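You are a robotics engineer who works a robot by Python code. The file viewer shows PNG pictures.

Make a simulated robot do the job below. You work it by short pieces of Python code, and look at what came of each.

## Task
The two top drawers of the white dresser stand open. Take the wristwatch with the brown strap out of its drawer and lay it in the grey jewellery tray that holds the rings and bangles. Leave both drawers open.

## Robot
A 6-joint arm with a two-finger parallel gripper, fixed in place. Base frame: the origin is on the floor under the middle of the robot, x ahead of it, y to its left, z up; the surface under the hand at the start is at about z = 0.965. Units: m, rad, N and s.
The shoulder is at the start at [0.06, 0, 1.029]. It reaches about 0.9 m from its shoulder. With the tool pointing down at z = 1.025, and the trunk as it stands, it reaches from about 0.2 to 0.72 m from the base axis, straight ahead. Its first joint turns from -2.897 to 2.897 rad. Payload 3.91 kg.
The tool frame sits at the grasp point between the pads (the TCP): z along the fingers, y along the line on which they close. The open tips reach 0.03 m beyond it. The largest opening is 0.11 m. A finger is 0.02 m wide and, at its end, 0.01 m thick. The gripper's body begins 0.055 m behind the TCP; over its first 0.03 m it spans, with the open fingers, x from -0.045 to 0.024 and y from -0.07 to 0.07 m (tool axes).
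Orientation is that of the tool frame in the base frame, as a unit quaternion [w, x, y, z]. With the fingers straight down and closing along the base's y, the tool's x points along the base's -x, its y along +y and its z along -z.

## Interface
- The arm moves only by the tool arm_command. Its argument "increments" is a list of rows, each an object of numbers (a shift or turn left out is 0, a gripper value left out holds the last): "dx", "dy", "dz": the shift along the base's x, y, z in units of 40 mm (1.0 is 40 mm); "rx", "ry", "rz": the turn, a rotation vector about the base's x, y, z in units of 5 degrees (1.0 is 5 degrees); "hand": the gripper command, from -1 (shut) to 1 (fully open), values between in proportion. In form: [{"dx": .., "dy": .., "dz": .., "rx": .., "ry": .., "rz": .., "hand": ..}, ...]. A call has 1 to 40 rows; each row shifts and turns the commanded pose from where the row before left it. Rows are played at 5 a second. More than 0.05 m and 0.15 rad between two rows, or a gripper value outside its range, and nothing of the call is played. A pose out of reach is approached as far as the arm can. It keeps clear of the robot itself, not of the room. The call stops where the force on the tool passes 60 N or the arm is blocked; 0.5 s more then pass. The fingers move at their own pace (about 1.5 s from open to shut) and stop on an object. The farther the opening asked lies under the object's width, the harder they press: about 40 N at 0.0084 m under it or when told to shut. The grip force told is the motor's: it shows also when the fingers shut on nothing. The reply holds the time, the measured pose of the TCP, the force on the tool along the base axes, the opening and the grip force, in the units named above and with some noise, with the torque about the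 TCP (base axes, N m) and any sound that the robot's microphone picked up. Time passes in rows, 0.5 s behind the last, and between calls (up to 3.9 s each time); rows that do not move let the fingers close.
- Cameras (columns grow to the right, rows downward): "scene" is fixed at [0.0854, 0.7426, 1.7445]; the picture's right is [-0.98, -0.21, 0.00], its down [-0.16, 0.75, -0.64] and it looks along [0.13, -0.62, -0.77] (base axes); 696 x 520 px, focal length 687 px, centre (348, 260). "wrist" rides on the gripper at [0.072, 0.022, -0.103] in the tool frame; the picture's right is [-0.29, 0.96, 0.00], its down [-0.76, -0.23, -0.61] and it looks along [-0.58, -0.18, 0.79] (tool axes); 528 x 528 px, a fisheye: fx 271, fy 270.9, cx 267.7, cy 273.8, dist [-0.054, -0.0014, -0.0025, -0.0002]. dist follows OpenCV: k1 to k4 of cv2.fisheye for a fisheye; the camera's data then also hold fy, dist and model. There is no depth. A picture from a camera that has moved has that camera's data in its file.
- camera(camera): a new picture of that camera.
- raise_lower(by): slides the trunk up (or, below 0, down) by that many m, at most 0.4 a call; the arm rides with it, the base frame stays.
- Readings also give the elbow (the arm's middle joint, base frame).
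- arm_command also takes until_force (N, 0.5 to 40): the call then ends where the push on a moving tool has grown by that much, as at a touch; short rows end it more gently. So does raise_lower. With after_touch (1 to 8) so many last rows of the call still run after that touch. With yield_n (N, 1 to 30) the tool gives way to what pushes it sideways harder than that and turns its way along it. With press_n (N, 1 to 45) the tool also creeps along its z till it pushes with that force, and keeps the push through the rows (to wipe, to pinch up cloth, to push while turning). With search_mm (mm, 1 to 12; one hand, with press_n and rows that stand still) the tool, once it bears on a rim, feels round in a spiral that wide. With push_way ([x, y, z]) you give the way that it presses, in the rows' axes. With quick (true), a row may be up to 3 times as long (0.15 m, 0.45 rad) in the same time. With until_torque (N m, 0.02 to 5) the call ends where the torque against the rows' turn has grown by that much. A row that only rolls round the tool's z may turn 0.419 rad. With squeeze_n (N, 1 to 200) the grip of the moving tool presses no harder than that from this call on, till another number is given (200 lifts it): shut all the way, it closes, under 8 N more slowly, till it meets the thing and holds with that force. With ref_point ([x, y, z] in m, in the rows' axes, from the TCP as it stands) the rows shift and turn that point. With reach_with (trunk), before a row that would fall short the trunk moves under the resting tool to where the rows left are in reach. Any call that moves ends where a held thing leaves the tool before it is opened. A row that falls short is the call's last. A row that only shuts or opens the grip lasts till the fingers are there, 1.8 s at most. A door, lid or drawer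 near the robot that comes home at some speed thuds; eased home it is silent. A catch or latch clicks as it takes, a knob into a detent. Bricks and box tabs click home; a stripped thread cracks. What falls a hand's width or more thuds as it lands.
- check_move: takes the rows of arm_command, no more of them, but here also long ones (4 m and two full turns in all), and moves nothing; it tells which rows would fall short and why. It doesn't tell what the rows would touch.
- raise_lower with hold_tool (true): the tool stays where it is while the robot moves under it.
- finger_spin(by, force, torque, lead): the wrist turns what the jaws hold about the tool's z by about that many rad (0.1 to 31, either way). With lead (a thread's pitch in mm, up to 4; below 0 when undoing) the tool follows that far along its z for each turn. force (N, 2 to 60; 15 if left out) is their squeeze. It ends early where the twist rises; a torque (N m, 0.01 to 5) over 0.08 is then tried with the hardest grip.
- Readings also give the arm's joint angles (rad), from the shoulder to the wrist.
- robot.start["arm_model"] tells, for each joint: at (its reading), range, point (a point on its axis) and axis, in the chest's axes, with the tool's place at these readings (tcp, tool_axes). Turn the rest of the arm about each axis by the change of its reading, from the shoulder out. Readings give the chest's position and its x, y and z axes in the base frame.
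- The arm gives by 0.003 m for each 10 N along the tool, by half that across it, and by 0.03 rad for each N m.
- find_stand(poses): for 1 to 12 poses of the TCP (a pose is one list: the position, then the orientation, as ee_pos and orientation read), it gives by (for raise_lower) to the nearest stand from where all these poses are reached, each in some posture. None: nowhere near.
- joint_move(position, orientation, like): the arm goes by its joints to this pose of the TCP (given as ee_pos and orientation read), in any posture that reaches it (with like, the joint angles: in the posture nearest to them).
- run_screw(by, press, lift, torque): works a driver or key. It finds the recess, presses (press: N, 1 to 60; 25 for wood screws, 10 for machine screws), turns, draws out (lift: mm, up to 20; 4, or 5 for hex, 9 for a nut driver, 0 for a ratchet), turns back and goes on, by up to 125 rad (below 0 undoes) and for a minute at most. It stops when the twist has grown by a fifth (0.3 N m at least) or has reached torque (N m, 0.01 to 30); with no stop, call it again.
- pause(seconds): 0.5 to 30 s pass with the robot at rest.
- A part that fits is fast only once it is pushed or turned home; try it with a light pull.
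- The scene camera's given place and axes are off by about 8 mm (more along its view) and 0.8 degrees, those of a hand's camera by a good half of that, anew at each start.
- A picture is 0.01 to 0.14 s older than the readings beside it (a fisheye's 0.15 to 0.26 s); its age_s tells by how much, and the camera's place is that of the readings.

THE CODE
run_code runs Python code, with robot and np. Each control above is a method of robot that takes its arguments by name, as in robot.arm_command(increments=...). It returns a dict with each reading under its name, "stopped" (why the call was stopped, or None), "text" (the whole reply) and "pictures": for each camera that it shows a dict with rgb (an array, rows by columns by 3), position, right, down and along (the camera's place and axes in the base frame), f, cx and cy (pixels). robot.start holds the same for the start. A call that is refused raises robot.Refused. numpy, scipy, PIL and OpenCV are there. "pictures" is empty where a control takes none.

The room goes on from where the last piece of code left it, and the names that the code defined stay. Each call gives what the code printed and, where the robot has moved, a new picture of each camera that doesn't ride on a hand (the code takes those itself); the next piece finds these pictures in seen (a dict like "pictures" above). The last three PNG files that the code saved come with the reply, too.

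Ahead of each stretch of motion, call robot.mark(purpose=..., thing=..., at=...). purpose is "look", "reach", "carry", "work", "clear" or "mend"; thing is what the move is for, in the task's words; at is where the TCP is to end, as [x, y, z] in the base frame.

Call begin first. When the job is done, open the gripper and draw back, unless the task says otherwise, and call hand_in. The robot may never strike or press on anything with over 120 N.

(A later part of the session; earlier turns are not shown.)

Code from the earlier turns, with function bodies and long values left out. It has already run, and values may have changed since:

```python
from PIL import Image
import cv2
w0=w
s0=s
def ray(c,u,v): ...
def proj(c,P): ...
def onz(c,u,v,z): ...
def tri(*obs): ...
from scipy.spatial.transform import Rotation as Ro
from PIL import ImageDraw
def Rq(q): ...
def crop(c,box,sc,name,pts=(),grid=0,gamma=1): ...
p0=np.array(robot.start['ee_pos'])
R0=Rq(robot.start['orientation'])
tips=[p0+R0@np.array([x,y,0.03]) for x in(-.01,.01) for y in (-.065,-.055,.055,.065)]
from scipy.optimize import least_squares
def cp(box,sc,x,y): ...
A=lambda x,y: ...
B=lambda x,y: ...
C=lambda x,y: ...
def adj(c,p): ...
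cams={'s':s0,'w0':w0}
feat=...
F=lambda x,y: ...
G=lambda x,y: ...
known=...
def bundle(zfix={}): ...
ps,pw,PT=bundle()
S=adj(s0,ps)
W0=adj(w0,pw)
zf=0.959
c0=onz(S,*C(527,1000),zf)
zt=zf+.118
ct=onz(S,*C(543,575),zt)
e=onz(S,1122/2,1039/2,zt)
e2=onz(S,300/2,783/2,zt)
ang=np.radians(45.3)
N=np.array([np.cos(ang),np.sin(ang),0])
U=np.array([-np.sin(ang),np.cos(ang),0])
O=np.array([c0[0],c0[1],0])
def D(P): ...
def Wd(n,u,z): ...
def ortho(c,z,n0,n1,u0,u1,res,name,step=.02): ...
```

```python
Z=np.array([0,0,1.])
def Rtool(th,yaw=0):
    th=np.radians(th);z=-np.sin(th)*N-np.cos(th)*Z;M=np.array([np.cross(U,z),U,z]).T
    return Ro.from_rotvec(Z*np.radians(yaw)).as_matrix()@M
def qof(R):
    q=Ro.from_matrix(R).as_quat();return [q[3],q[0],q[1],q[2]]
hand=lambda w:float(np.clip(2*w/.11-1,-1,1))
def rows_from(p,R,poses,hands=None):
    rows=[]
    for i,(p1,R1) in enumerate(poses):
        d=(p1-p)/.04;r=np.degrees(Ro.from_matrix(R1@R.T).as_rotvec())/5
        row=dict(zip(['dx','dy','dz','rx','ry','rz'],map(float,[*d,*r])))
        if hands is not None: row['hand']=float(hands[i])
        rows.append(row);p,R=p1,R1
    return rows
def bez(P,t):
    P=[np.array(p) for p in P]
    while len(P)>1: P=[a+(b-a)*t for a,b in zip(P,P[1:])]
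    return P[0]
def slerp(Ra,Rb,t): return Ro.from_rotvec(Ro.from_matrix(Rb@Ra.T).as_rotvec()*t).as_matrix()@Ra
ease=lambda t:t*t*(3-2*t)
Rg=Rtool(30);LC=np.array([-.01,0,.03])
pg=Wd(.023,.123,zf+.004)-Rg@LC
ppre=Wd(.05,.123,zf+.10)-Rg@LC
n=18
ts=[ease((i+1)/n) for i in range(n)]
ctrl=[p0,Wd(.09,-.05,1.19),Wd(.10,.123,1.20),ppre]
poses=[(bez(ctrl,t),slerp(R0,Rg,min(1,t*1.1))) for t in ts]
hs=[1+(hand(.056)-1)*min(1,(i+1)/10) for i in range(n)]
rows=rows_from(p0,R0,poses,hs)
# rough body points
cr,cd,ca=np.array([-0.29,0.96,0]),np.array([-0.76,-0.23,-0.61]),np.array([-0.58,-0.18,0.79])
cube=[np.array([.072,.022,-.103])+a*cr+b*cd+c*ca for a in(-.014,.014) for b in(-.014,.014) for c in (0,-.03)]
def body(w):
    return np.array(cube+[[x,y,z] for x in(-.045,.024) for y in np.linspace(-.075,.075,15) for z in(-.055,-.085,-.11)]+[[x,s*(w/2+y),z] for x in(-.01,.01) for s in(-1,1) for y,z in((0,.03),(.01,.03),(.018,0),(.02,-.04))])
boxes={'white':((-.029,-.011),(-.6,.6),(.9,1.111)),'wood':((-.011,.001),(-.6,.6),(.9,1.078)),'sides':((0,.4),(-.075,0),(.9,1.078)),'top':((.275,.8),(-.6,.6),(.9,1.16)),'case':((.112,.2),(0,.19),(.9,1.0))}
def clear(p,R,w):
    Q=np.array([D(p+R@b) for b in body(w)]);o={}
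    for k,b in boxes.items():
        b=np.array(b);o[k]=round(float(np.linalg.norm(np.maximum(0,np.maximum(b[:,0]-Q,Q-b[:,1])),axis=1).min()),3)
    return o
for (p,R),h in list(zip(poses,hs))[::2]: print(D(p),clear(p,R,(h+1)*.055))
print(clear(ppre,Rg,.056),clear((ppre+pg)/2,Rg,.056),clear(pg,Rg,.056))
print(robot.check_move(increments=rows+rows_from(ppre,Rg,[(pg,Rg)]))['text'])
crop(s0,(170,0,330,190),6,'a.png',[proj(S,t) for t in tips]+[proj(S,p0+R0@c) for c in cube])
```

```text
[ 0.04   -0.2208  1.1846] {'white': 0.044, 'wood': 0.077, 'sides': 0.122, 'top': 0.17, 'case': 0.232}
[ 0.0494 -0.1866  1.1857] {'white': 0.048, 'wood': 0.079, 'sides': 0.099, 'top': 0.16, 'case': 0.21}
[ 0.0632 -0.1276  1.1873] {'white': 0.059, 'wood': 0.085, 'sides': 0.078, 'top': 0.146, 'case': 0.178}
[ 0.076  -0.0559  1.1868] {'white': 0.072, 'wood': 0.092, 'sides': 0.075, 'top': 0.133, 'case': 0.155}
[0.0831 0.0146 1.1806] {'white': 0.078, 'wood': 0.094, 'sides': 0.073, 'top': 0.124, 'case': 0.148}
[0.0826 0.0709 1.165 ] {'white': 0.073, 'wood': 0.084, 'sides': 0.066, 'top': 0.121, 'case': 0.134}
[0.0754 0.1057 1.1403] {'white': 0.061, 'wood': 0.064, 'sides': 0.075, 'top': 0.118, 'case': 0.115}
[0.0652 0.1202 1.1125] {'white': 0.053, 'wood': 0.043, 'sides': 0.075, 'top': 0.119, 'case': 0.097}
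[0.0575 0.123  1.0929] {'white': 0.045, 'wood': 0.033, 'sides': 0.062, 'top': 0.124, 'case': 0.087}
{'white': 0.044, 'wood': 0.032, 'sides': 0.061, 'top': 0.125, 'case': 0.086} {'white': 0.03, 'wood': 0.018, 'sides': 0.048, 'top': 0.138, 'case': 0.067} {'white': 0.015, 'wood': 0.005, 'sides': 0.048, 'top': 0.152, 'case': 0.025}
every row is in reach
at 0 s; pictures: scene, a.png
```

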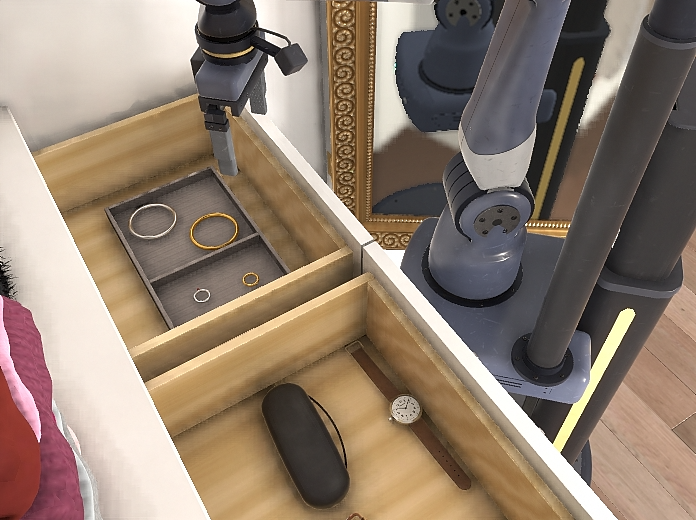

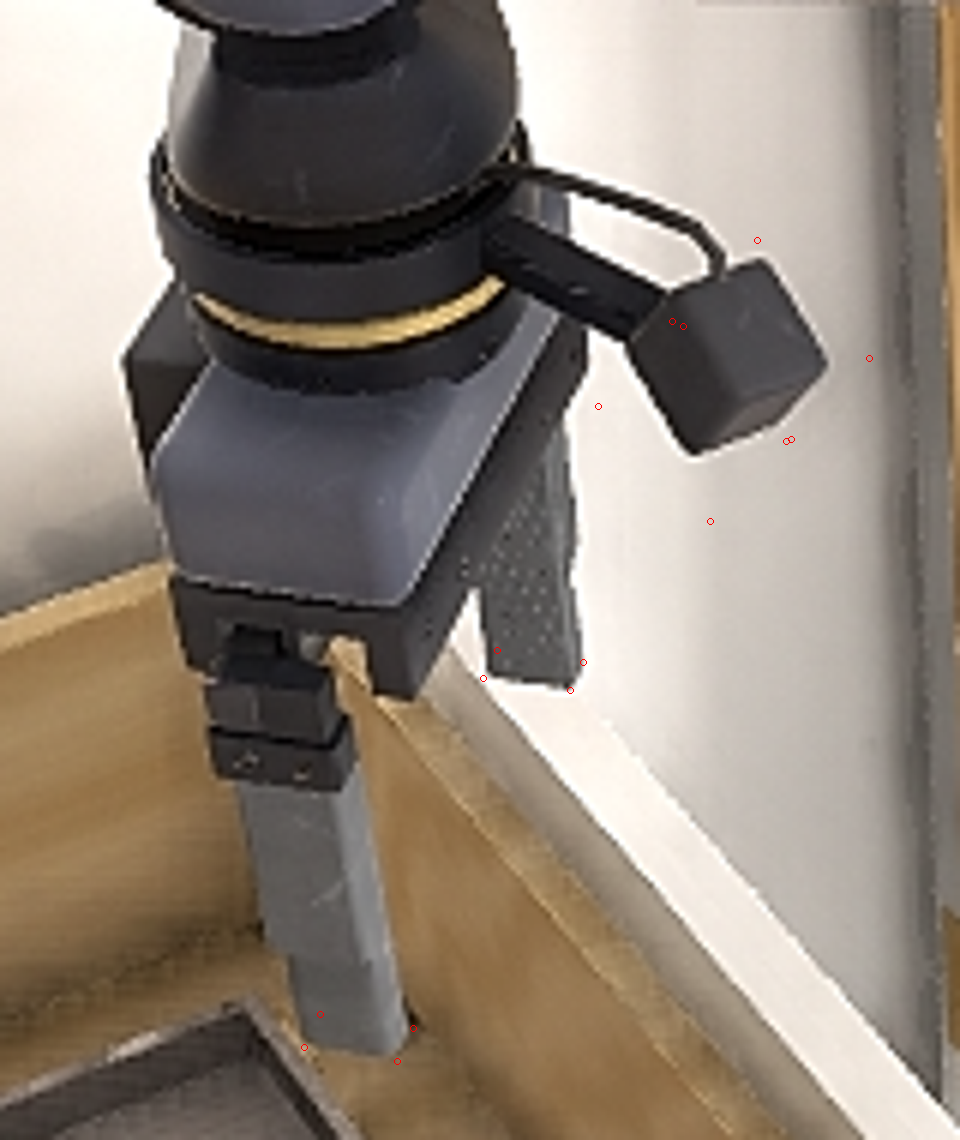

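```python
cube=[np.array([.072,.022,-.103])+a*cr+b*cd+c*ca for a in(-.011,.011) for b in(-.011,.011) for c in (-.002,-.028)]
Rg=Rtool(27)
pg=Wd(.025,.123,zf+.004)-Rg@LC
ppre=Wd(.045,.123,zf+.085)-Rg@LC
print(clear(pg,Rg,.056))
n=18
ts=[ease((i+1)/n) for i in range(n)]
ctrl=[p0,Wd(.08,-.05,1.18),Wd(.09,.123,1.19),ppre]
poses=[(bez(ctrl,t),slerp(R0,Rg,min(1,t*1.1))) for t in ts]
rows=rows_from(p0,R0,poses,hs)
print(min(min(clear(p,R,(h+1)*.055).values()) for (p,R),h in zip(poses,hs)))
robot.mark(purpose='reach',thing='wristwatch with the brown strap',at=pg.tolist())
r=robot.arm_command(increments=rows);print(r['text'])
r=robot.camera(camera='wrist');w1=r['pictures']['wrist'];print(r['text']);r1=r
print(ppre,qof(Rg))
crop(w1,(0,0,528,528),2,'a.png')
```

```text
{'white': 0.013, 'wood': 0.006, 'sides': 0.048, 'top': 0.155, 'case': 0.029}
0.026
t: 4.6
ee_pos: [0.1361, 0.3609, 1.0762]
orientation: [-0.215, -0.373, 0.898, -0.089]
contact_force: [0.1, -0.6, 0.3]
ft_torque: [0.0, 0.01, 0.03]
gripper_width: 0.056
finger_force: 0.1
joint angles: [-1.248, 0.445, 0.0, 1.372, 0.208, 1.747, 0.454]
elbow: [0.1004, 0.1215, 1.3715]
joints allow a turn about the tool's z of: [2.443, -3.316]
trunk travel left (down, up): [-0.469, 0.121]
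chest position: [-0.0012, 0.0006, 1.0291]
chest axes: [[1.0, 0.0, 0.0], [0.0, 1.0, -0.0013], [0.0, 0.0013, 1.0]]
taken
[0.1349 0.3622 1.0753] [np.float64(-0.2154407745404981), np.float64(-0.37446046256386234), np.float64(0.8973754086616382), np.float64(-0.08990000317689831)]
at 5 s; pictures: scene, a.png
```

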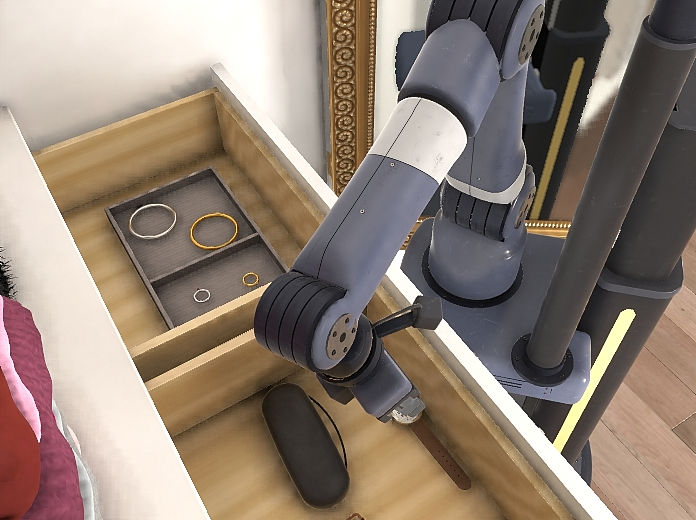

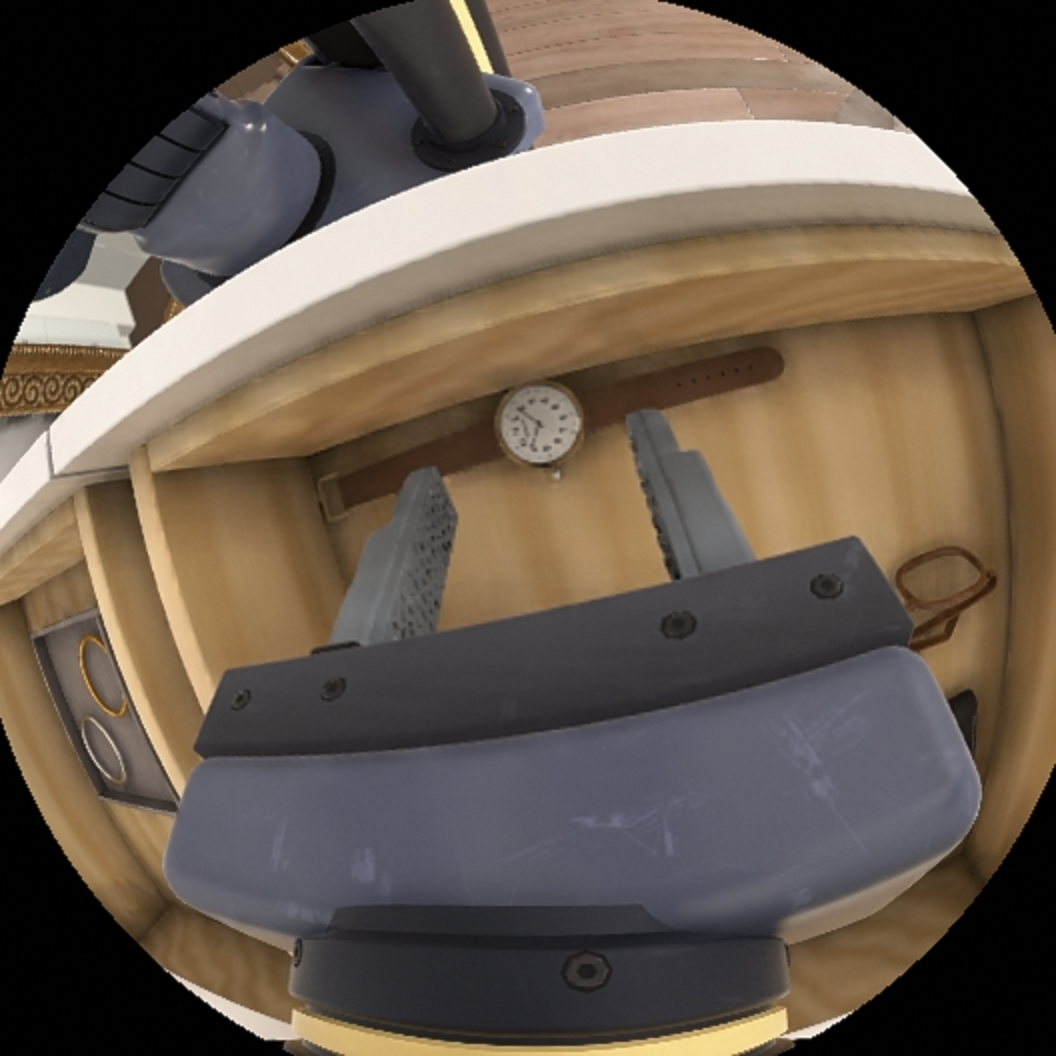

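```python
crop(w1,(140,160,410,290),5,'a.png')
crop(w1,(0,190,130,420),5,'b.png')
crop(w1,(235,175,305,250),14,'c.png')
print(r1.keys(),D(w1['position']))
```

```text
dict_keys(['stopped', 'text', 'taken', 'pictures']) [0.032  0.1428 1.2014]
at 5 s; pictures: a.png, b.png, c.png
```

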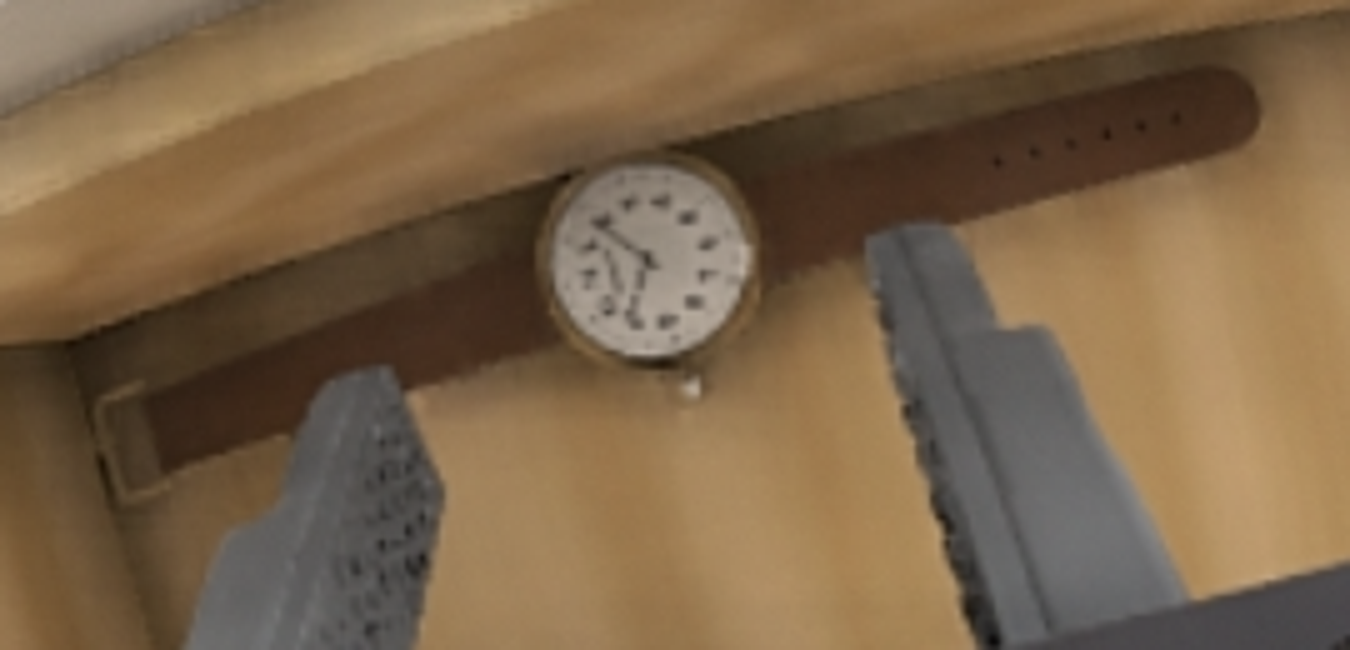

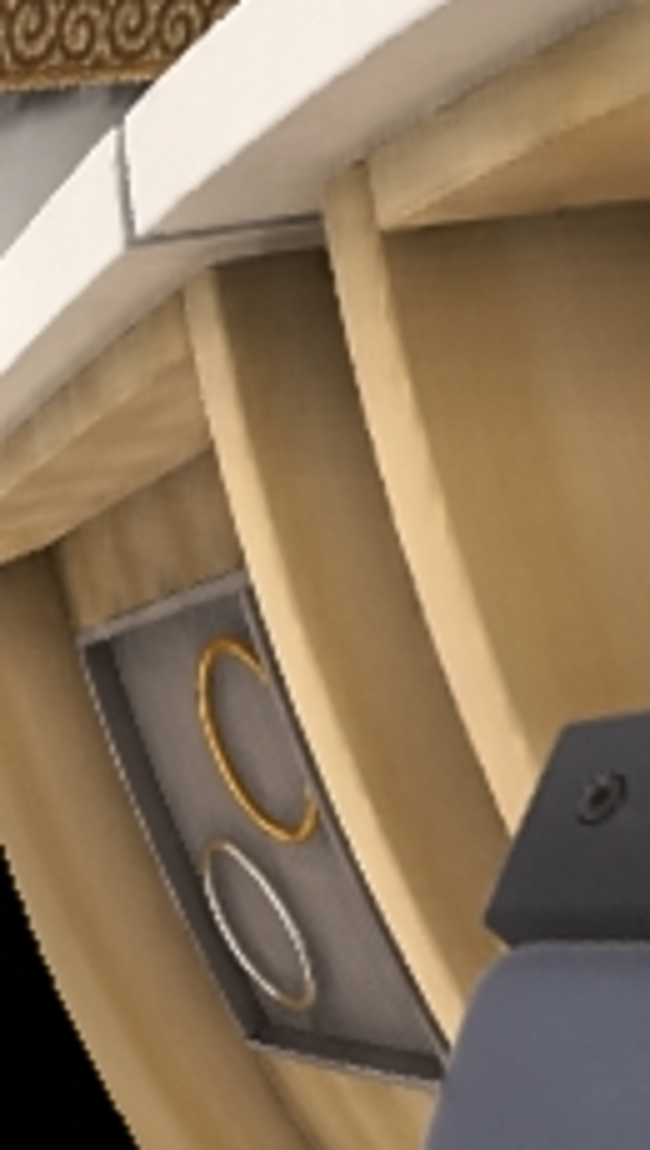

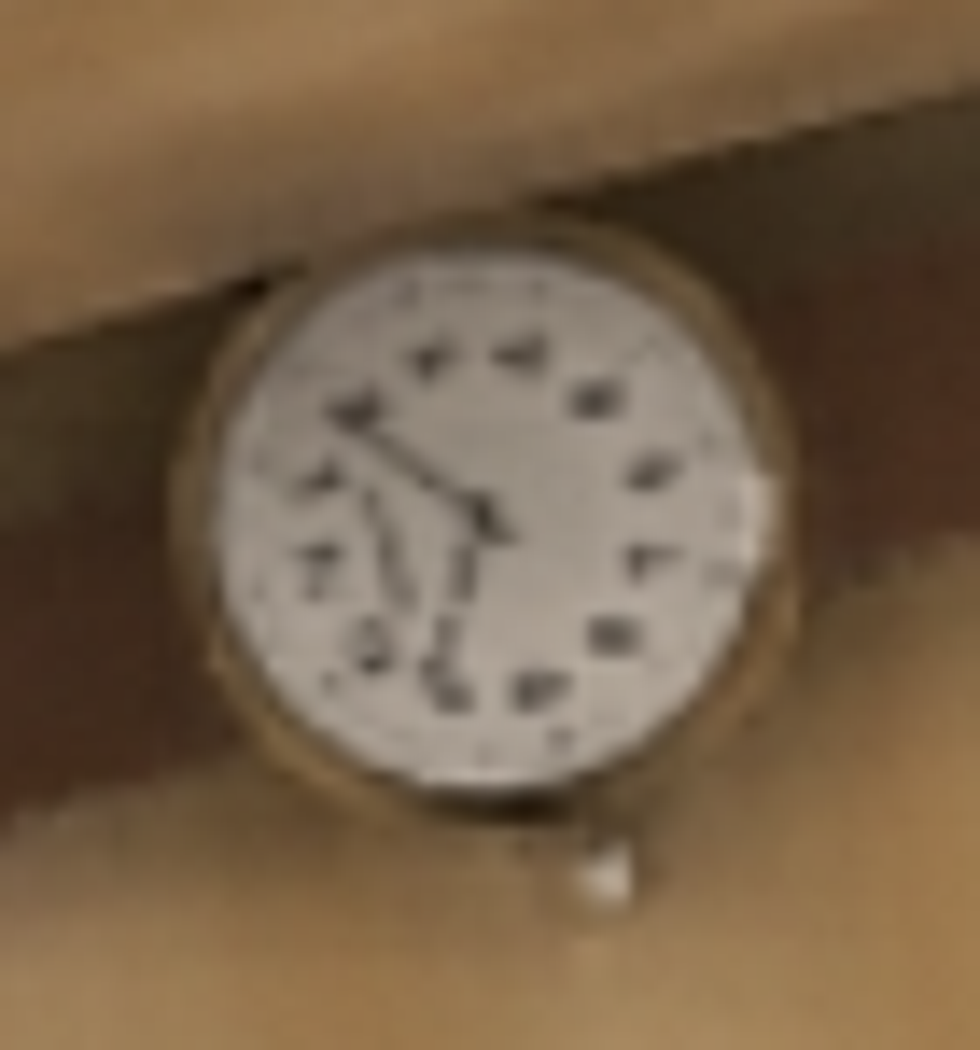

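```python
E=lambda x,y:cp((140,160),5,x,y);H=lambda x,y:cp((0,190),5,x,y);K=lambda x,y:cp((320,320),6,x,y)
cams['w1']=w1
feat.update({'dial':{'s':K(516,534),'w1':cp((235,175),14,489,518)},'h1':{'s':K(717,789),'w1':E(997,161)},'h6':{'s':K(832,933),'w1':E(1176,119)},
'h4':{'s':K(784,874),'w1':E(1106,135)},'crown':{'s':K(422,595),'w1':E(691,387)},'fc':{'s':C(527,1000),'w1':E(68,344)},
'se1':{'s':K(187,201),'w1':E(163,475)},'se2':{'s':K(247,165),'w1':E(144,398)},
'wc':{'s':C(543,575),'w1':H(381,230)},'wh1':{'s':C(505,297),'w1':H(135,237)},'wh2':{'s':C(600,252),'w1':H(124,120)},'tc2':{'s':A(86,352),'w1':H(248,1048)}})
feat['tc']['w1']=H(76,638);feat['sb']['w1']=H(259,926)
p1=np.array([0.1361, 0.3609, 1.0762]);R1=Rq([-0.215, -0.373, 0.898, -0.089])
known+= [('w1',p1+R1@np.array([.01,-.028,.03]),E(388,366)),('w1',p1+R1@np.array([-.01,-.028,.03]),E(444,488)),('w1',p1+R1@np.array([.01,.028,.03]),E(866,237))]
ps,pw,PT=bundle()
S=adj(s0,ps);W0=adj(w0,pw);W1=adj(w1,pw)
for k,P in PT.items(): print(k,D(P))
for k,P,uv in known: print(k,proj(adj(cams[k],ps if k=='s' else pw),P)-uv)
```

```text
cost 13.726252863446858 
 [-0.0049 -0.0017  0.0144 -0.0029 -0.0152 -0.006 ] [-0.      0.0009 -0.0018 -0.0018  0.0023 -0.0059]
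gr [0.3662 0.1861 0.9676] [[-0.3, -0.0], [-0.1, -0.2]]
sr [0.4226 0.2284 0.9679] [[0.1, 0.0], [0.0, 0.1]]
ruby [0.4317 0.2187 0.9685] [[-0.0, -0.0], [-0.0, -0.0]]
gb [0.4466 0.1127 0.9698] [[-0.0, -0.0], [-0.0, -0.0]]
sb [0.5444 0.114  0.9696] [[-0.2, 0.1], [0.1, -0.1], [-0.3, -0.2]]
tc [ 0.4947 -0.0097  0.98  ] [[0.7, 0.4], [-0.1, 0.6], [0.2, 0.3]]
td [0.3776 0.1133 0.9816] [[-0.7, -0.1], [-0.2, -0.5]]
dial [0.1175 0.3347 0.9641] [[-0.1, -0.0], [0.0, -0.0]]
h1 [0.0693 0.3784 0.9601] [[0.0, -0.0], [-0.0, 0.0]]
h6 [0.0434 0.4027 0.9604] [[0.1, -0.0], [-0.0, 0.1]]
h4 [0.0539 0.393  0.9605] [[0.2, -0.0], [-0.1, 0.2]]
crown [0.1334 0.3525 0.9646] [[0.2, 0.1], [-0.1, 0.1]]
fc [0.1886 0.2379 0.9623] [[-0.1, -0.5], [0.4, -0.0]]
se1 [0.2014 0.2699 0.9613] [[-0.1, -0.3], [0.2, -0.1]]
se2 [0.1903 0.2581 0.9606] [[0.1, 0.1], [-0.1, 0.0]]
wc [0.1884 0.2342 1.072 ] [[-0.3, 0.5], [-0.3, -0.2]]
wh1 [0.2005 0.2053 1.1016] [[-0.1, 0.1], [-0.1, -0.1]]
wh2 [0.1882 0.1924 1.1008] [[0.1, -0.1], [0.0, 0.1]]
tc2 [0.6188 0.1159 0.983 ] [[0.1, -0.2], [0.3, 0.0]]
gr [ 0.0873 -0.1652  0.9676]
sr [ 0.157  -0.1756  0.9679]
ruby [ 0.1566 -0.1889  0.9685]
gb [ 0.0917 -0.274   0.9698]
sb [ 0.1614 -0.3427  0.9696]
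tc [ 0.0385 -0.3943  0.98  ]
td [ 0.0436 -0.2246  0.9816]
dial [0.0179 0.116  0.9641]
h1 [0.0151 0.181  0.9601]
h6 [0.0142 0.2165 0.9604]
h4 [0.0147 0.2022 0.9605]
crown [0.0418 0.1173 0.9646]
fc [-0.0009 -0.0026  0.9623]
se1 [0.0309 0.0108 0.9613]
se2 [0.0148 0.0104 0.9606]
wc [-0.0036 -0.0051  1.072 ]
wh1 [-0.0156 -0.034   1.1016]
wh2 [-0.0334 -0.0343  1.1008]
tc2 [ 0.215  -0.3942  0.983 ]
s [0.1379 0.2189]
s [0.0866 0.6181]
s [ 0.5788 -0.4188]
s [ 0.8465 -0.1265]
w0 [ 0.5997 -1.8311]
w0 [ 0.4032 -1.7012]
w0 [ 0.5798 -0.9705]
w1 [-0.5026  0.4137]
w1 [0.5143 3.201 ]
w1 [-0.7289  0.9969]
at 5 s; pictures: none, as the robot has not moved
```

```python
ortho(S,.9605,-.015,.055,.065,.175,.0001,'a.png',.01)
ortho(W1,.9605,-.015,.055,.065,.175,.0001,'b.png',.01)
a=Image.open('a.png');b=Image.open('b.png');c=Image.new('RGB',(a.width*2,a.height));c.paste(a,(0,0));c.paste(b,(a.width,0))
crop(s0,(378,382,436,440),18,'a.png')
ortho(W1,.9605,-.04,.1,-.02,.26,.00025,'b.png')
c.save('c.png')
```

```text
at 5 s; pictures: a.png, b.png, c.png
```

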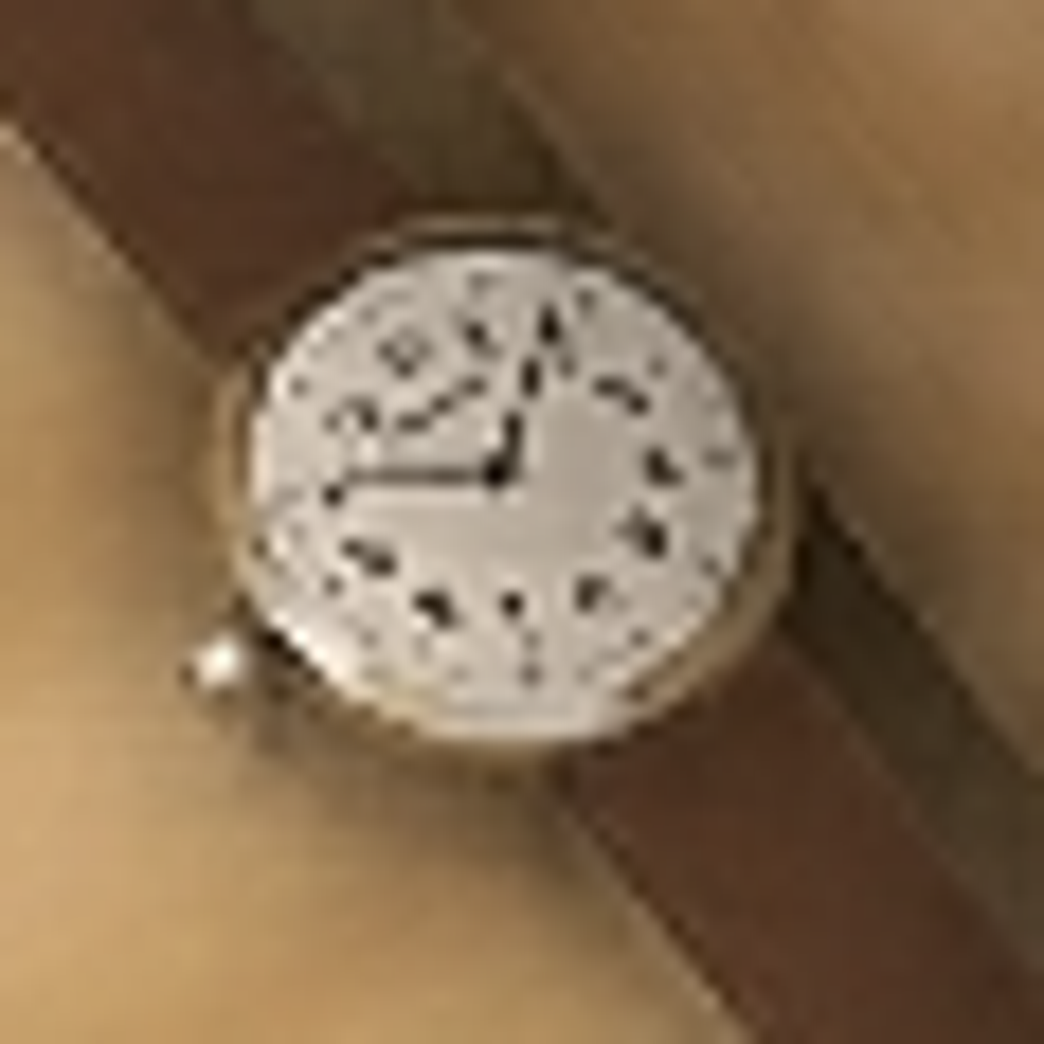

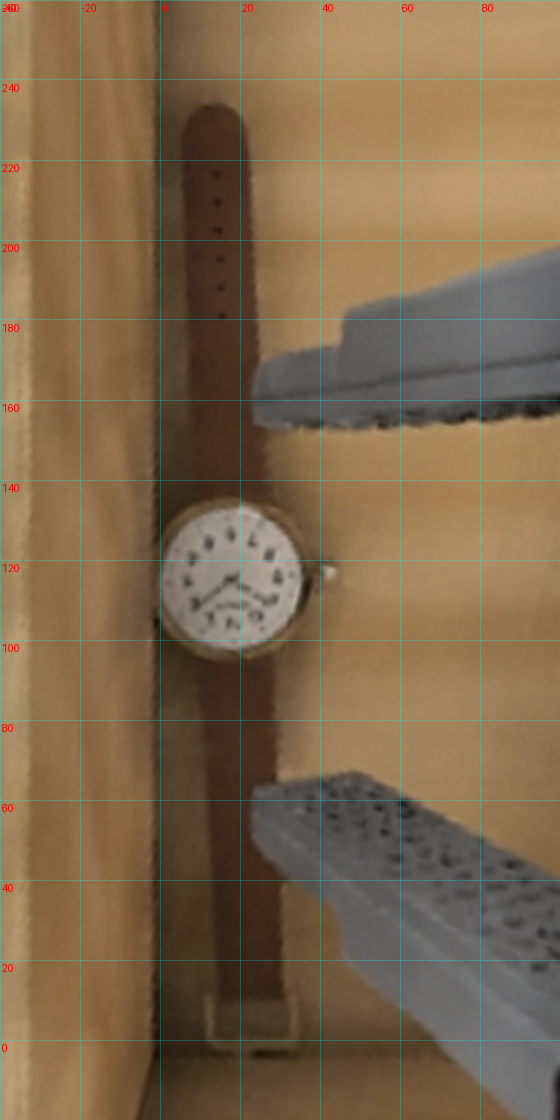

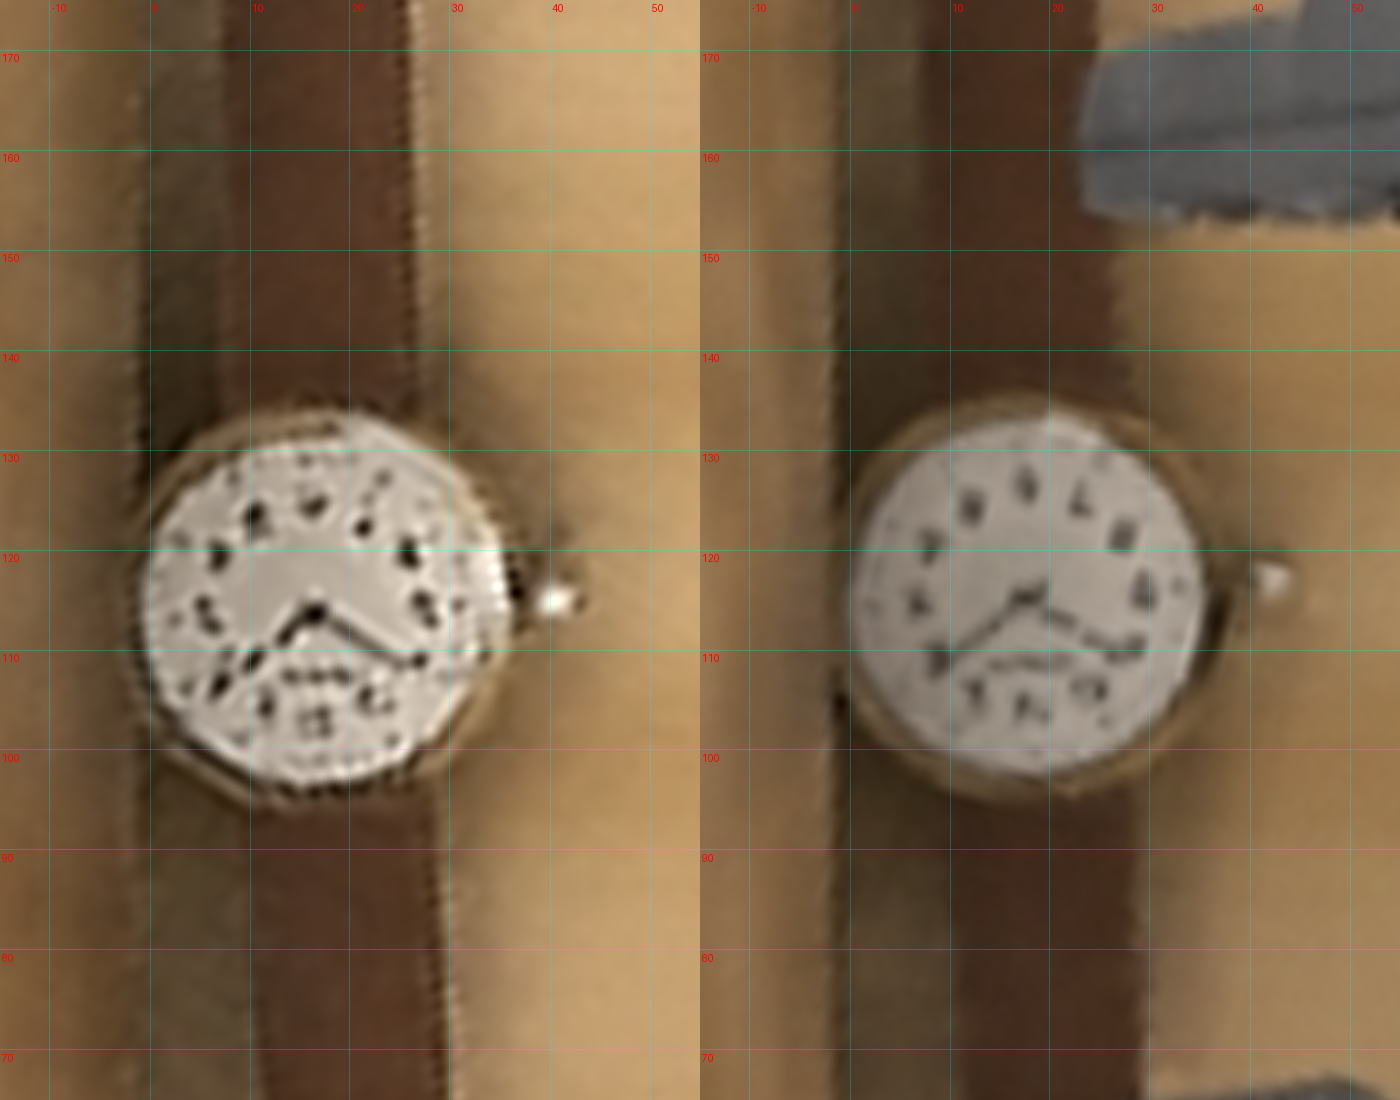

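```python
boxes.update({'white':((-.034,-.014),(-.6,.6),(.9,1.103)),'wood':((-.014,-.002),(-.6,.6),(.9,1.074))})
Rg=Rtool(21,2.0)
zs=.9605
pg=Wd(.0215,.116,zs)-Rg@LC
p2=pg+np.array([0,0,.012])+N*.001
n=8
poses=[(bez([p1,p2+Z*.03+N*.008,p2],ease((i+1)/n)),slerp(R1,Rg,ease(min(1,(i+1)/(n-2))))) for i in range(n)]
for p,R in poses[1::2]+[(pg,Rg)]: print(D(p),clear(p,R,.052))
robot.mark(purpose='reach',thing='wristwatch with the brown strap',at=pg.tolist())
r=robot.arm_command(increments=rows_from(p1,R1,poses,[hand(.052)]*n));print(r['text'])
def state(r):
    p=np.array(r['ee_pos']);R=Rq(r['orientation']);print('low corner',D(p+R@LC),'y axis',R[:,1]@N,R[2,1]);return p,R
p2,R2=state(r)
w2=robot.camera(camera='wrist')['pictures']['wrist'];W2=adj(w2,pw)
crop(w2,(0,0,528,528),2,'a.png')
crop(w2,(190,170,360,300),7,'b.png',[proj(W2,PT['dial'])]+[proj(W2,p2+R2@np.array([x,y,.03])) for x in(-.01,.01) for y in(-.026,.026)])
```

```text
[0.0444 0.1198 1.0633] {'white': 0.036, 'wood': 0.024, 'sides': 0.048, 'top': 0.142, 'case': 0.078}
[0.0344 0.1173 1.0371] {'white': 0.027, 'wood': 0.015, 'sides': 0.044, 'top': 0.155, 'case': 0.072}
[0.0267 0.1162 1.0138] {'white': 0.019, 'wood': 0.007, 'sides': 0.041, 'top': 0.164, 'case': 0.053}
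[0.0239 0.116  1.0041] {'white': 0.017, 'wood': 0.005, 'sides': 0.041, 'top': 0.167, 'case': 0.046}
[0.0229 0.116  0.9921] {'white': 0.009, 'wood': 0.004, 'sides': 0.041, 'top': 0.168, 'case': 0.037}
t: 6.6
ee_pos: [0.1211, 0.3407, 1.0051]
orientation: [-0.17, -0.395, 0.9, -0.076]
contact_force: [0.5, 0.0, 0.2]
ft_torque: [0.03, 0.04, -0.01]
gripper_width: 0.052
finger_force: 0.0
joint angles: [-1.295, 0.422, 0.0, 1.613, 0.166, 1.445, 0.417]
elbow: [0.0927, 0.1168, 1.373]
joints allow a turn about the tool's z of: [2.443, -3.316]
trunk travel left (down, up): [-0.469, 0.121]
chest position: [-0.0012, 0.0006, 1.0291]
chest axes: [[1.0, 0.0, 0.0], [0.0, 1.0, -0.0013], [0.0, 0.0013, 1.0]]
low corner [0.0231 0.1176 0.9735] y axis -0.03698181560622244 -0.0024982487276419274
at 7 s; pictures: scene, a.png, b.png
```

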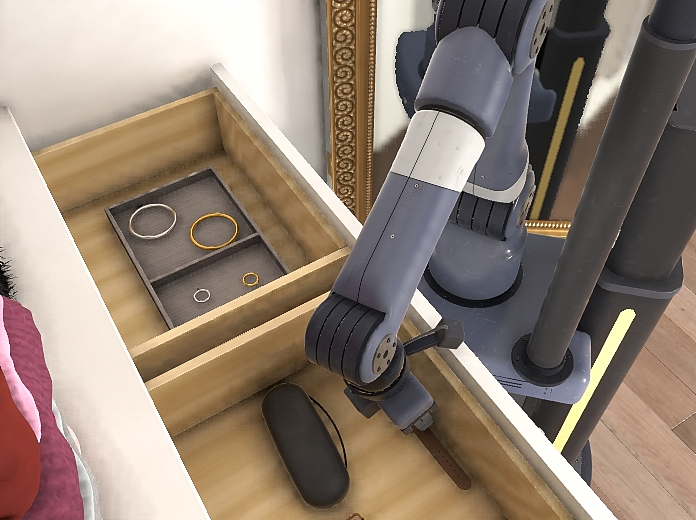

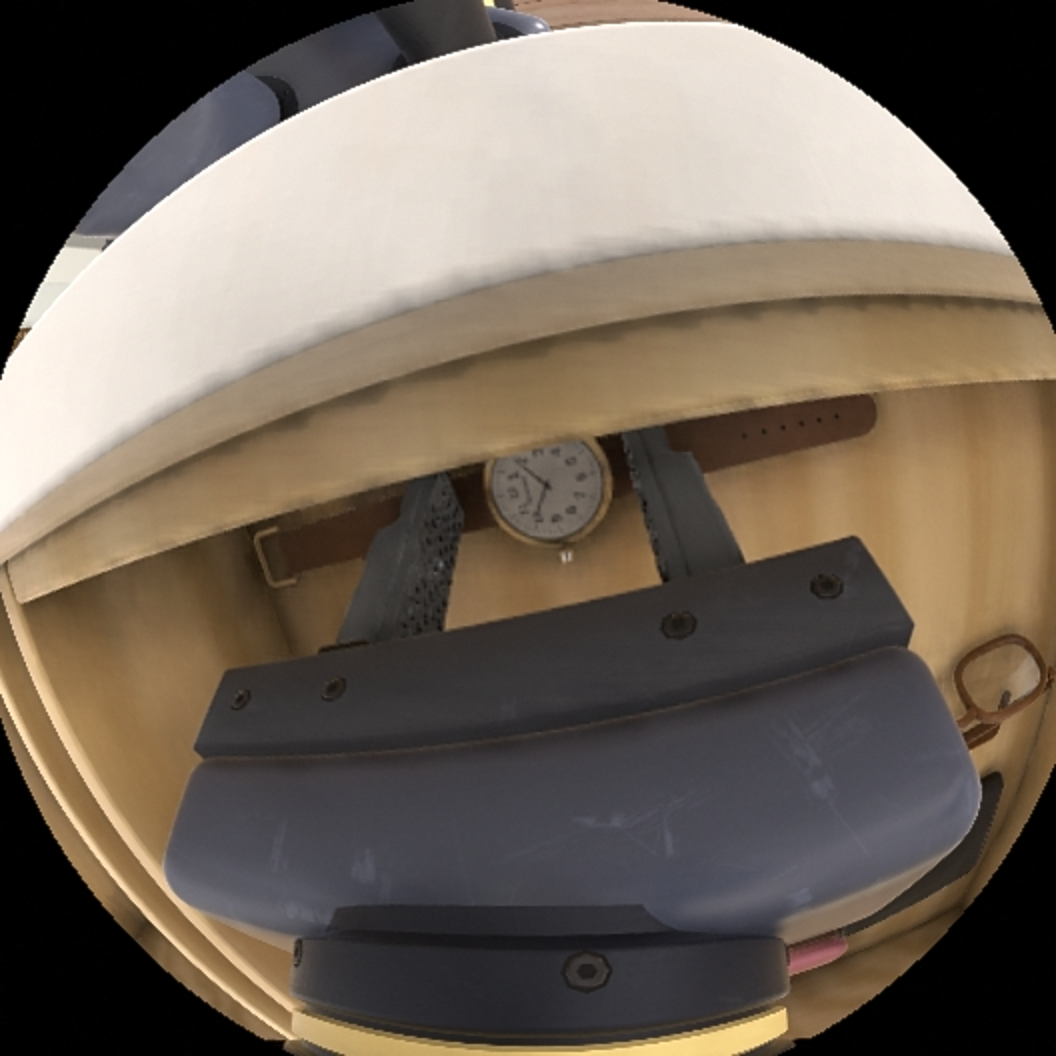

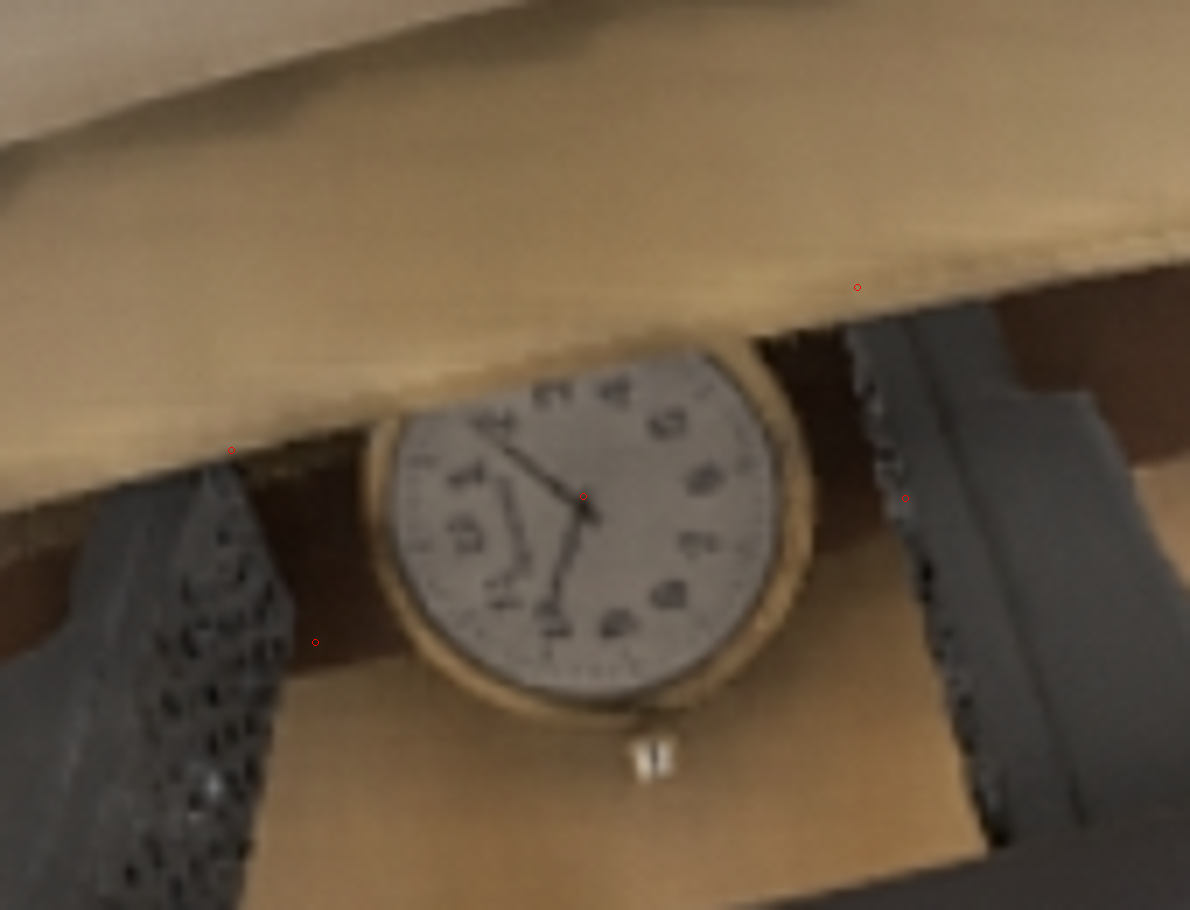

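```python
print(D(W2['position']))
for z in (1.095,1.1,1.105,1.11): print(z,D(onz(W2,250,20,z)),D(onz(W2,250,140,z)),D(onz(W1,260,76.5,z)),D(onz(W1,260,110,z)))
rows=[{'dz':-.1,'dx':float(-U[0]*.0005/.04),'dy':float(-U[1]*.0005/.04)},{'dz':-.075},{'dz':-.05}]+[{'dz':-.02}]*13
r=robot.arm_command(increments=rows,until_force=2.0);print(r['text'])
p3,R3=state(r)
w3=robot.camera(camera='wrist')['pictures']['wrist'];W3=adj(w3,pw)
crop(w3,(0,0,528,528),2,'a.png')
crop(w3,(190,170,360,300),7,'b.png',[proj(W3,PT['dial'])],gamma=.7)
```

```text
[-0.0066  0.1368  1.1292]
1.095 [-0.0365  0.1373  1.095 ] [-0.015   0.1326  1.095 ] [-0.0372  0.1432  1.095 ] [-0.0189  0.1385  1.095 ]
1.1 [-0.0322  0.1372  1.1   ] [-0.0138  0.1333  1.1   ] [-0.034   0.1432  1.1   ] [-0.0165  0.1387  1.1   ]
1.105 [-0.0278  0.1371  1.105 ] [-0.0126  0.1339  1.105 ] [-0.0308  0.1432  1.105 ] [-0.0142  0.1389  1.105 ]
1.11 [-0.0234  0.1371  1.11  ] [-0.0113  0.1345  1.11  ] [-0.0275  0.1432  1.11  ] [-0.0118  0.1391  1.11  ]
t: 7.6
ee_pos: [0.1213, 0.338, 1.0021]
orientation: [-0.17, -0.395, 0.9, -0.076]
contact_force: [-0.2, 0.4, -0.1]
ft_torque: [-0.02, 0.01, -0.05]
gripper_width: 0.052
finger_force: 0.0
joint angles: [-1.292, 0.424, 0.0, 1.616, 0.166, 1.44, 0.415]
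elbow: [0.0952, 0.1164, 1.3711]
joints allow a turn about the tool's z of: [2.443, -3.316]
trunk travel left (down, up): [-0.469, 0.121]
chest position: [-0.0013, 0.0006, 1.029]
chest axes: [[1.0, 0.0, 0.0001], [0.0, 1.0, -0.0013], [-0.0001, 0.0013, 1.0]]
stopped in row 2: the force on the tool changed by as much as was asked; the commanded pose now lies on the row's line, as far along as the tool got
low corner [0.0213 0.1155 0.9705] y axis -0.03698181560622244 -0.0024982487276419274
at 8 s; pictures: scene, a.png, b.png
```

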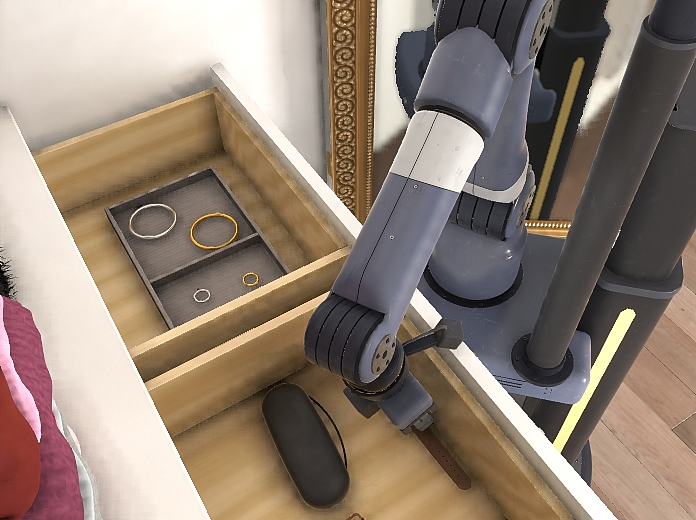

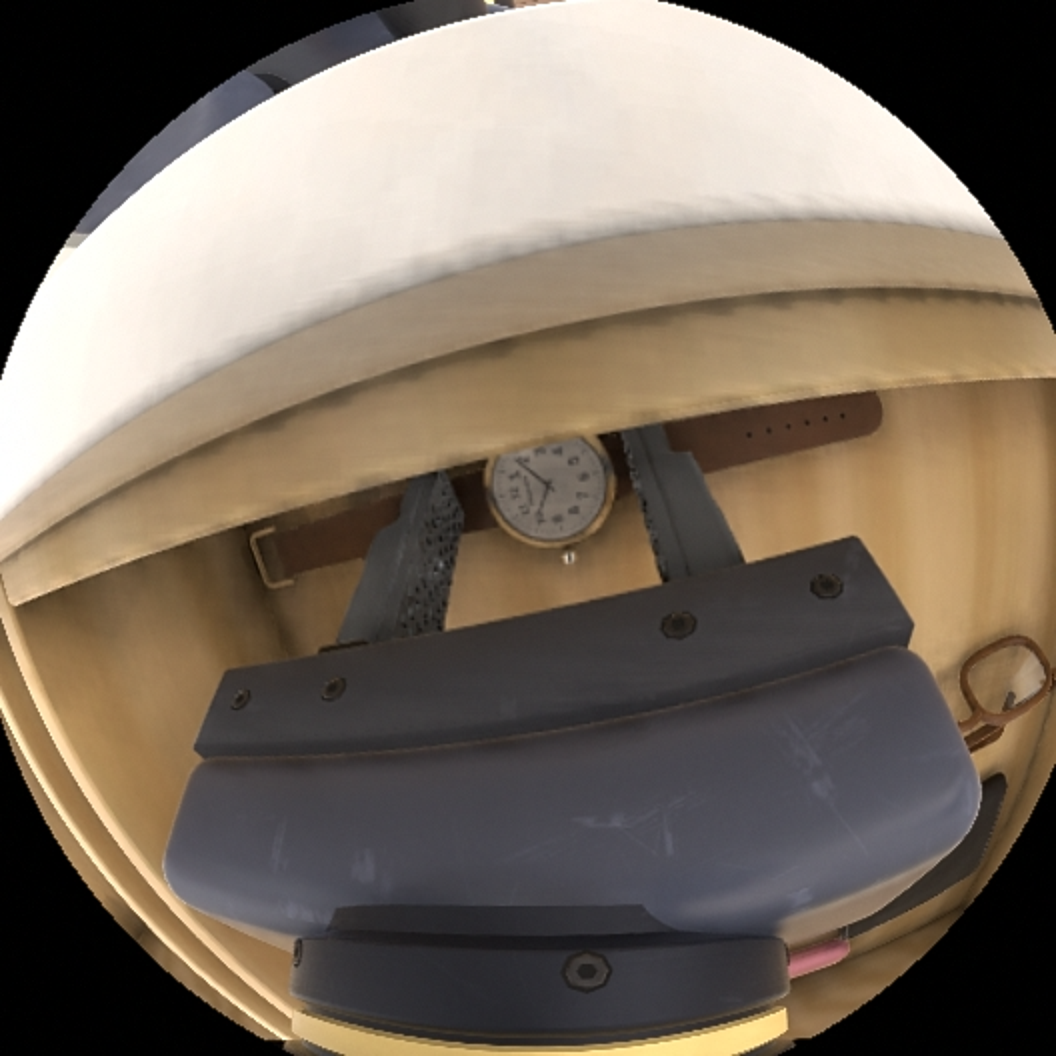

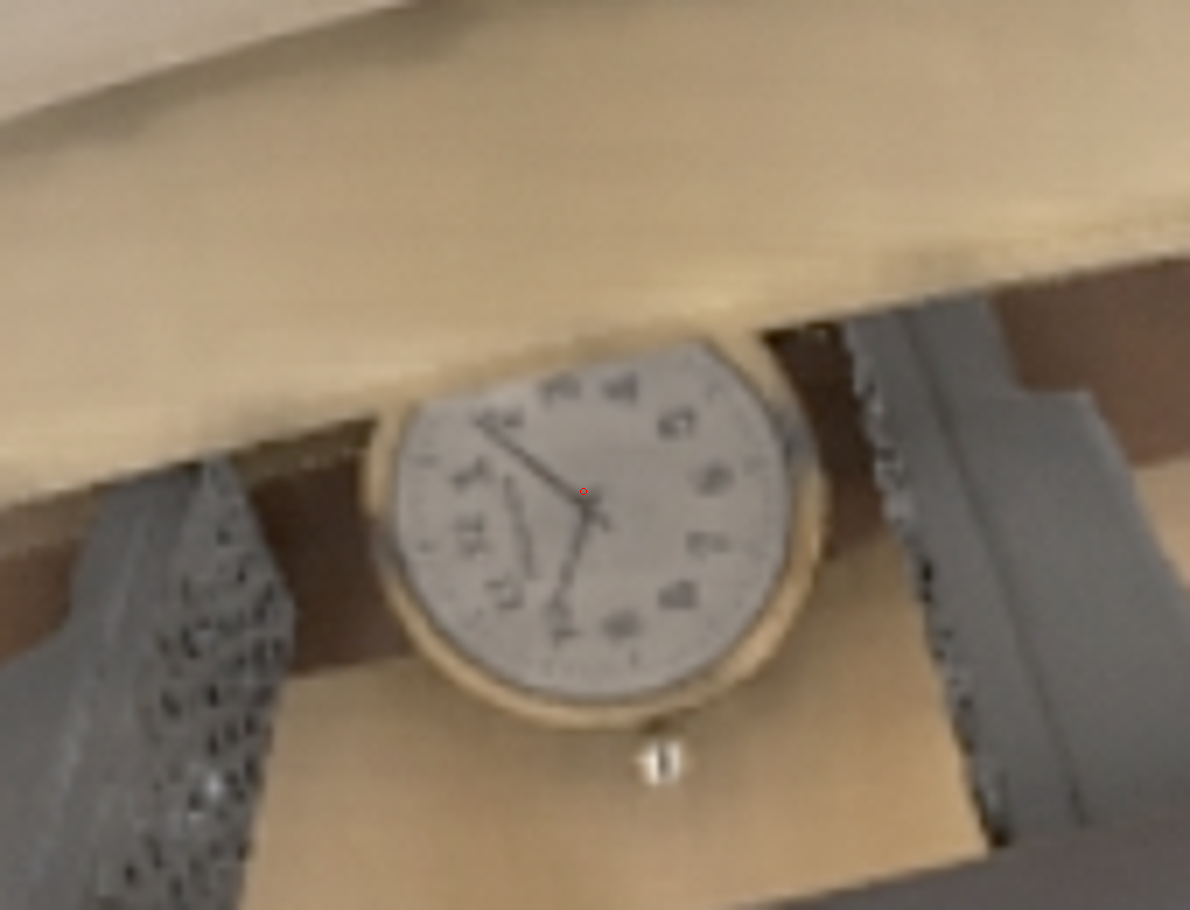

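```python
crop(w3,(110,185,460,305),4,'a.png',gamma=.8)
crop(w2,(110,185,460,305),4,'b.png',gamma=.8)
crop(seen['scene'],(330,290,490,460),7,'c.png',gamma=.8,pts=[proj(S,p3+R3@c) for c in cube])
```

```text
at 8 s; pictures: a.png, b.png, c.png
```

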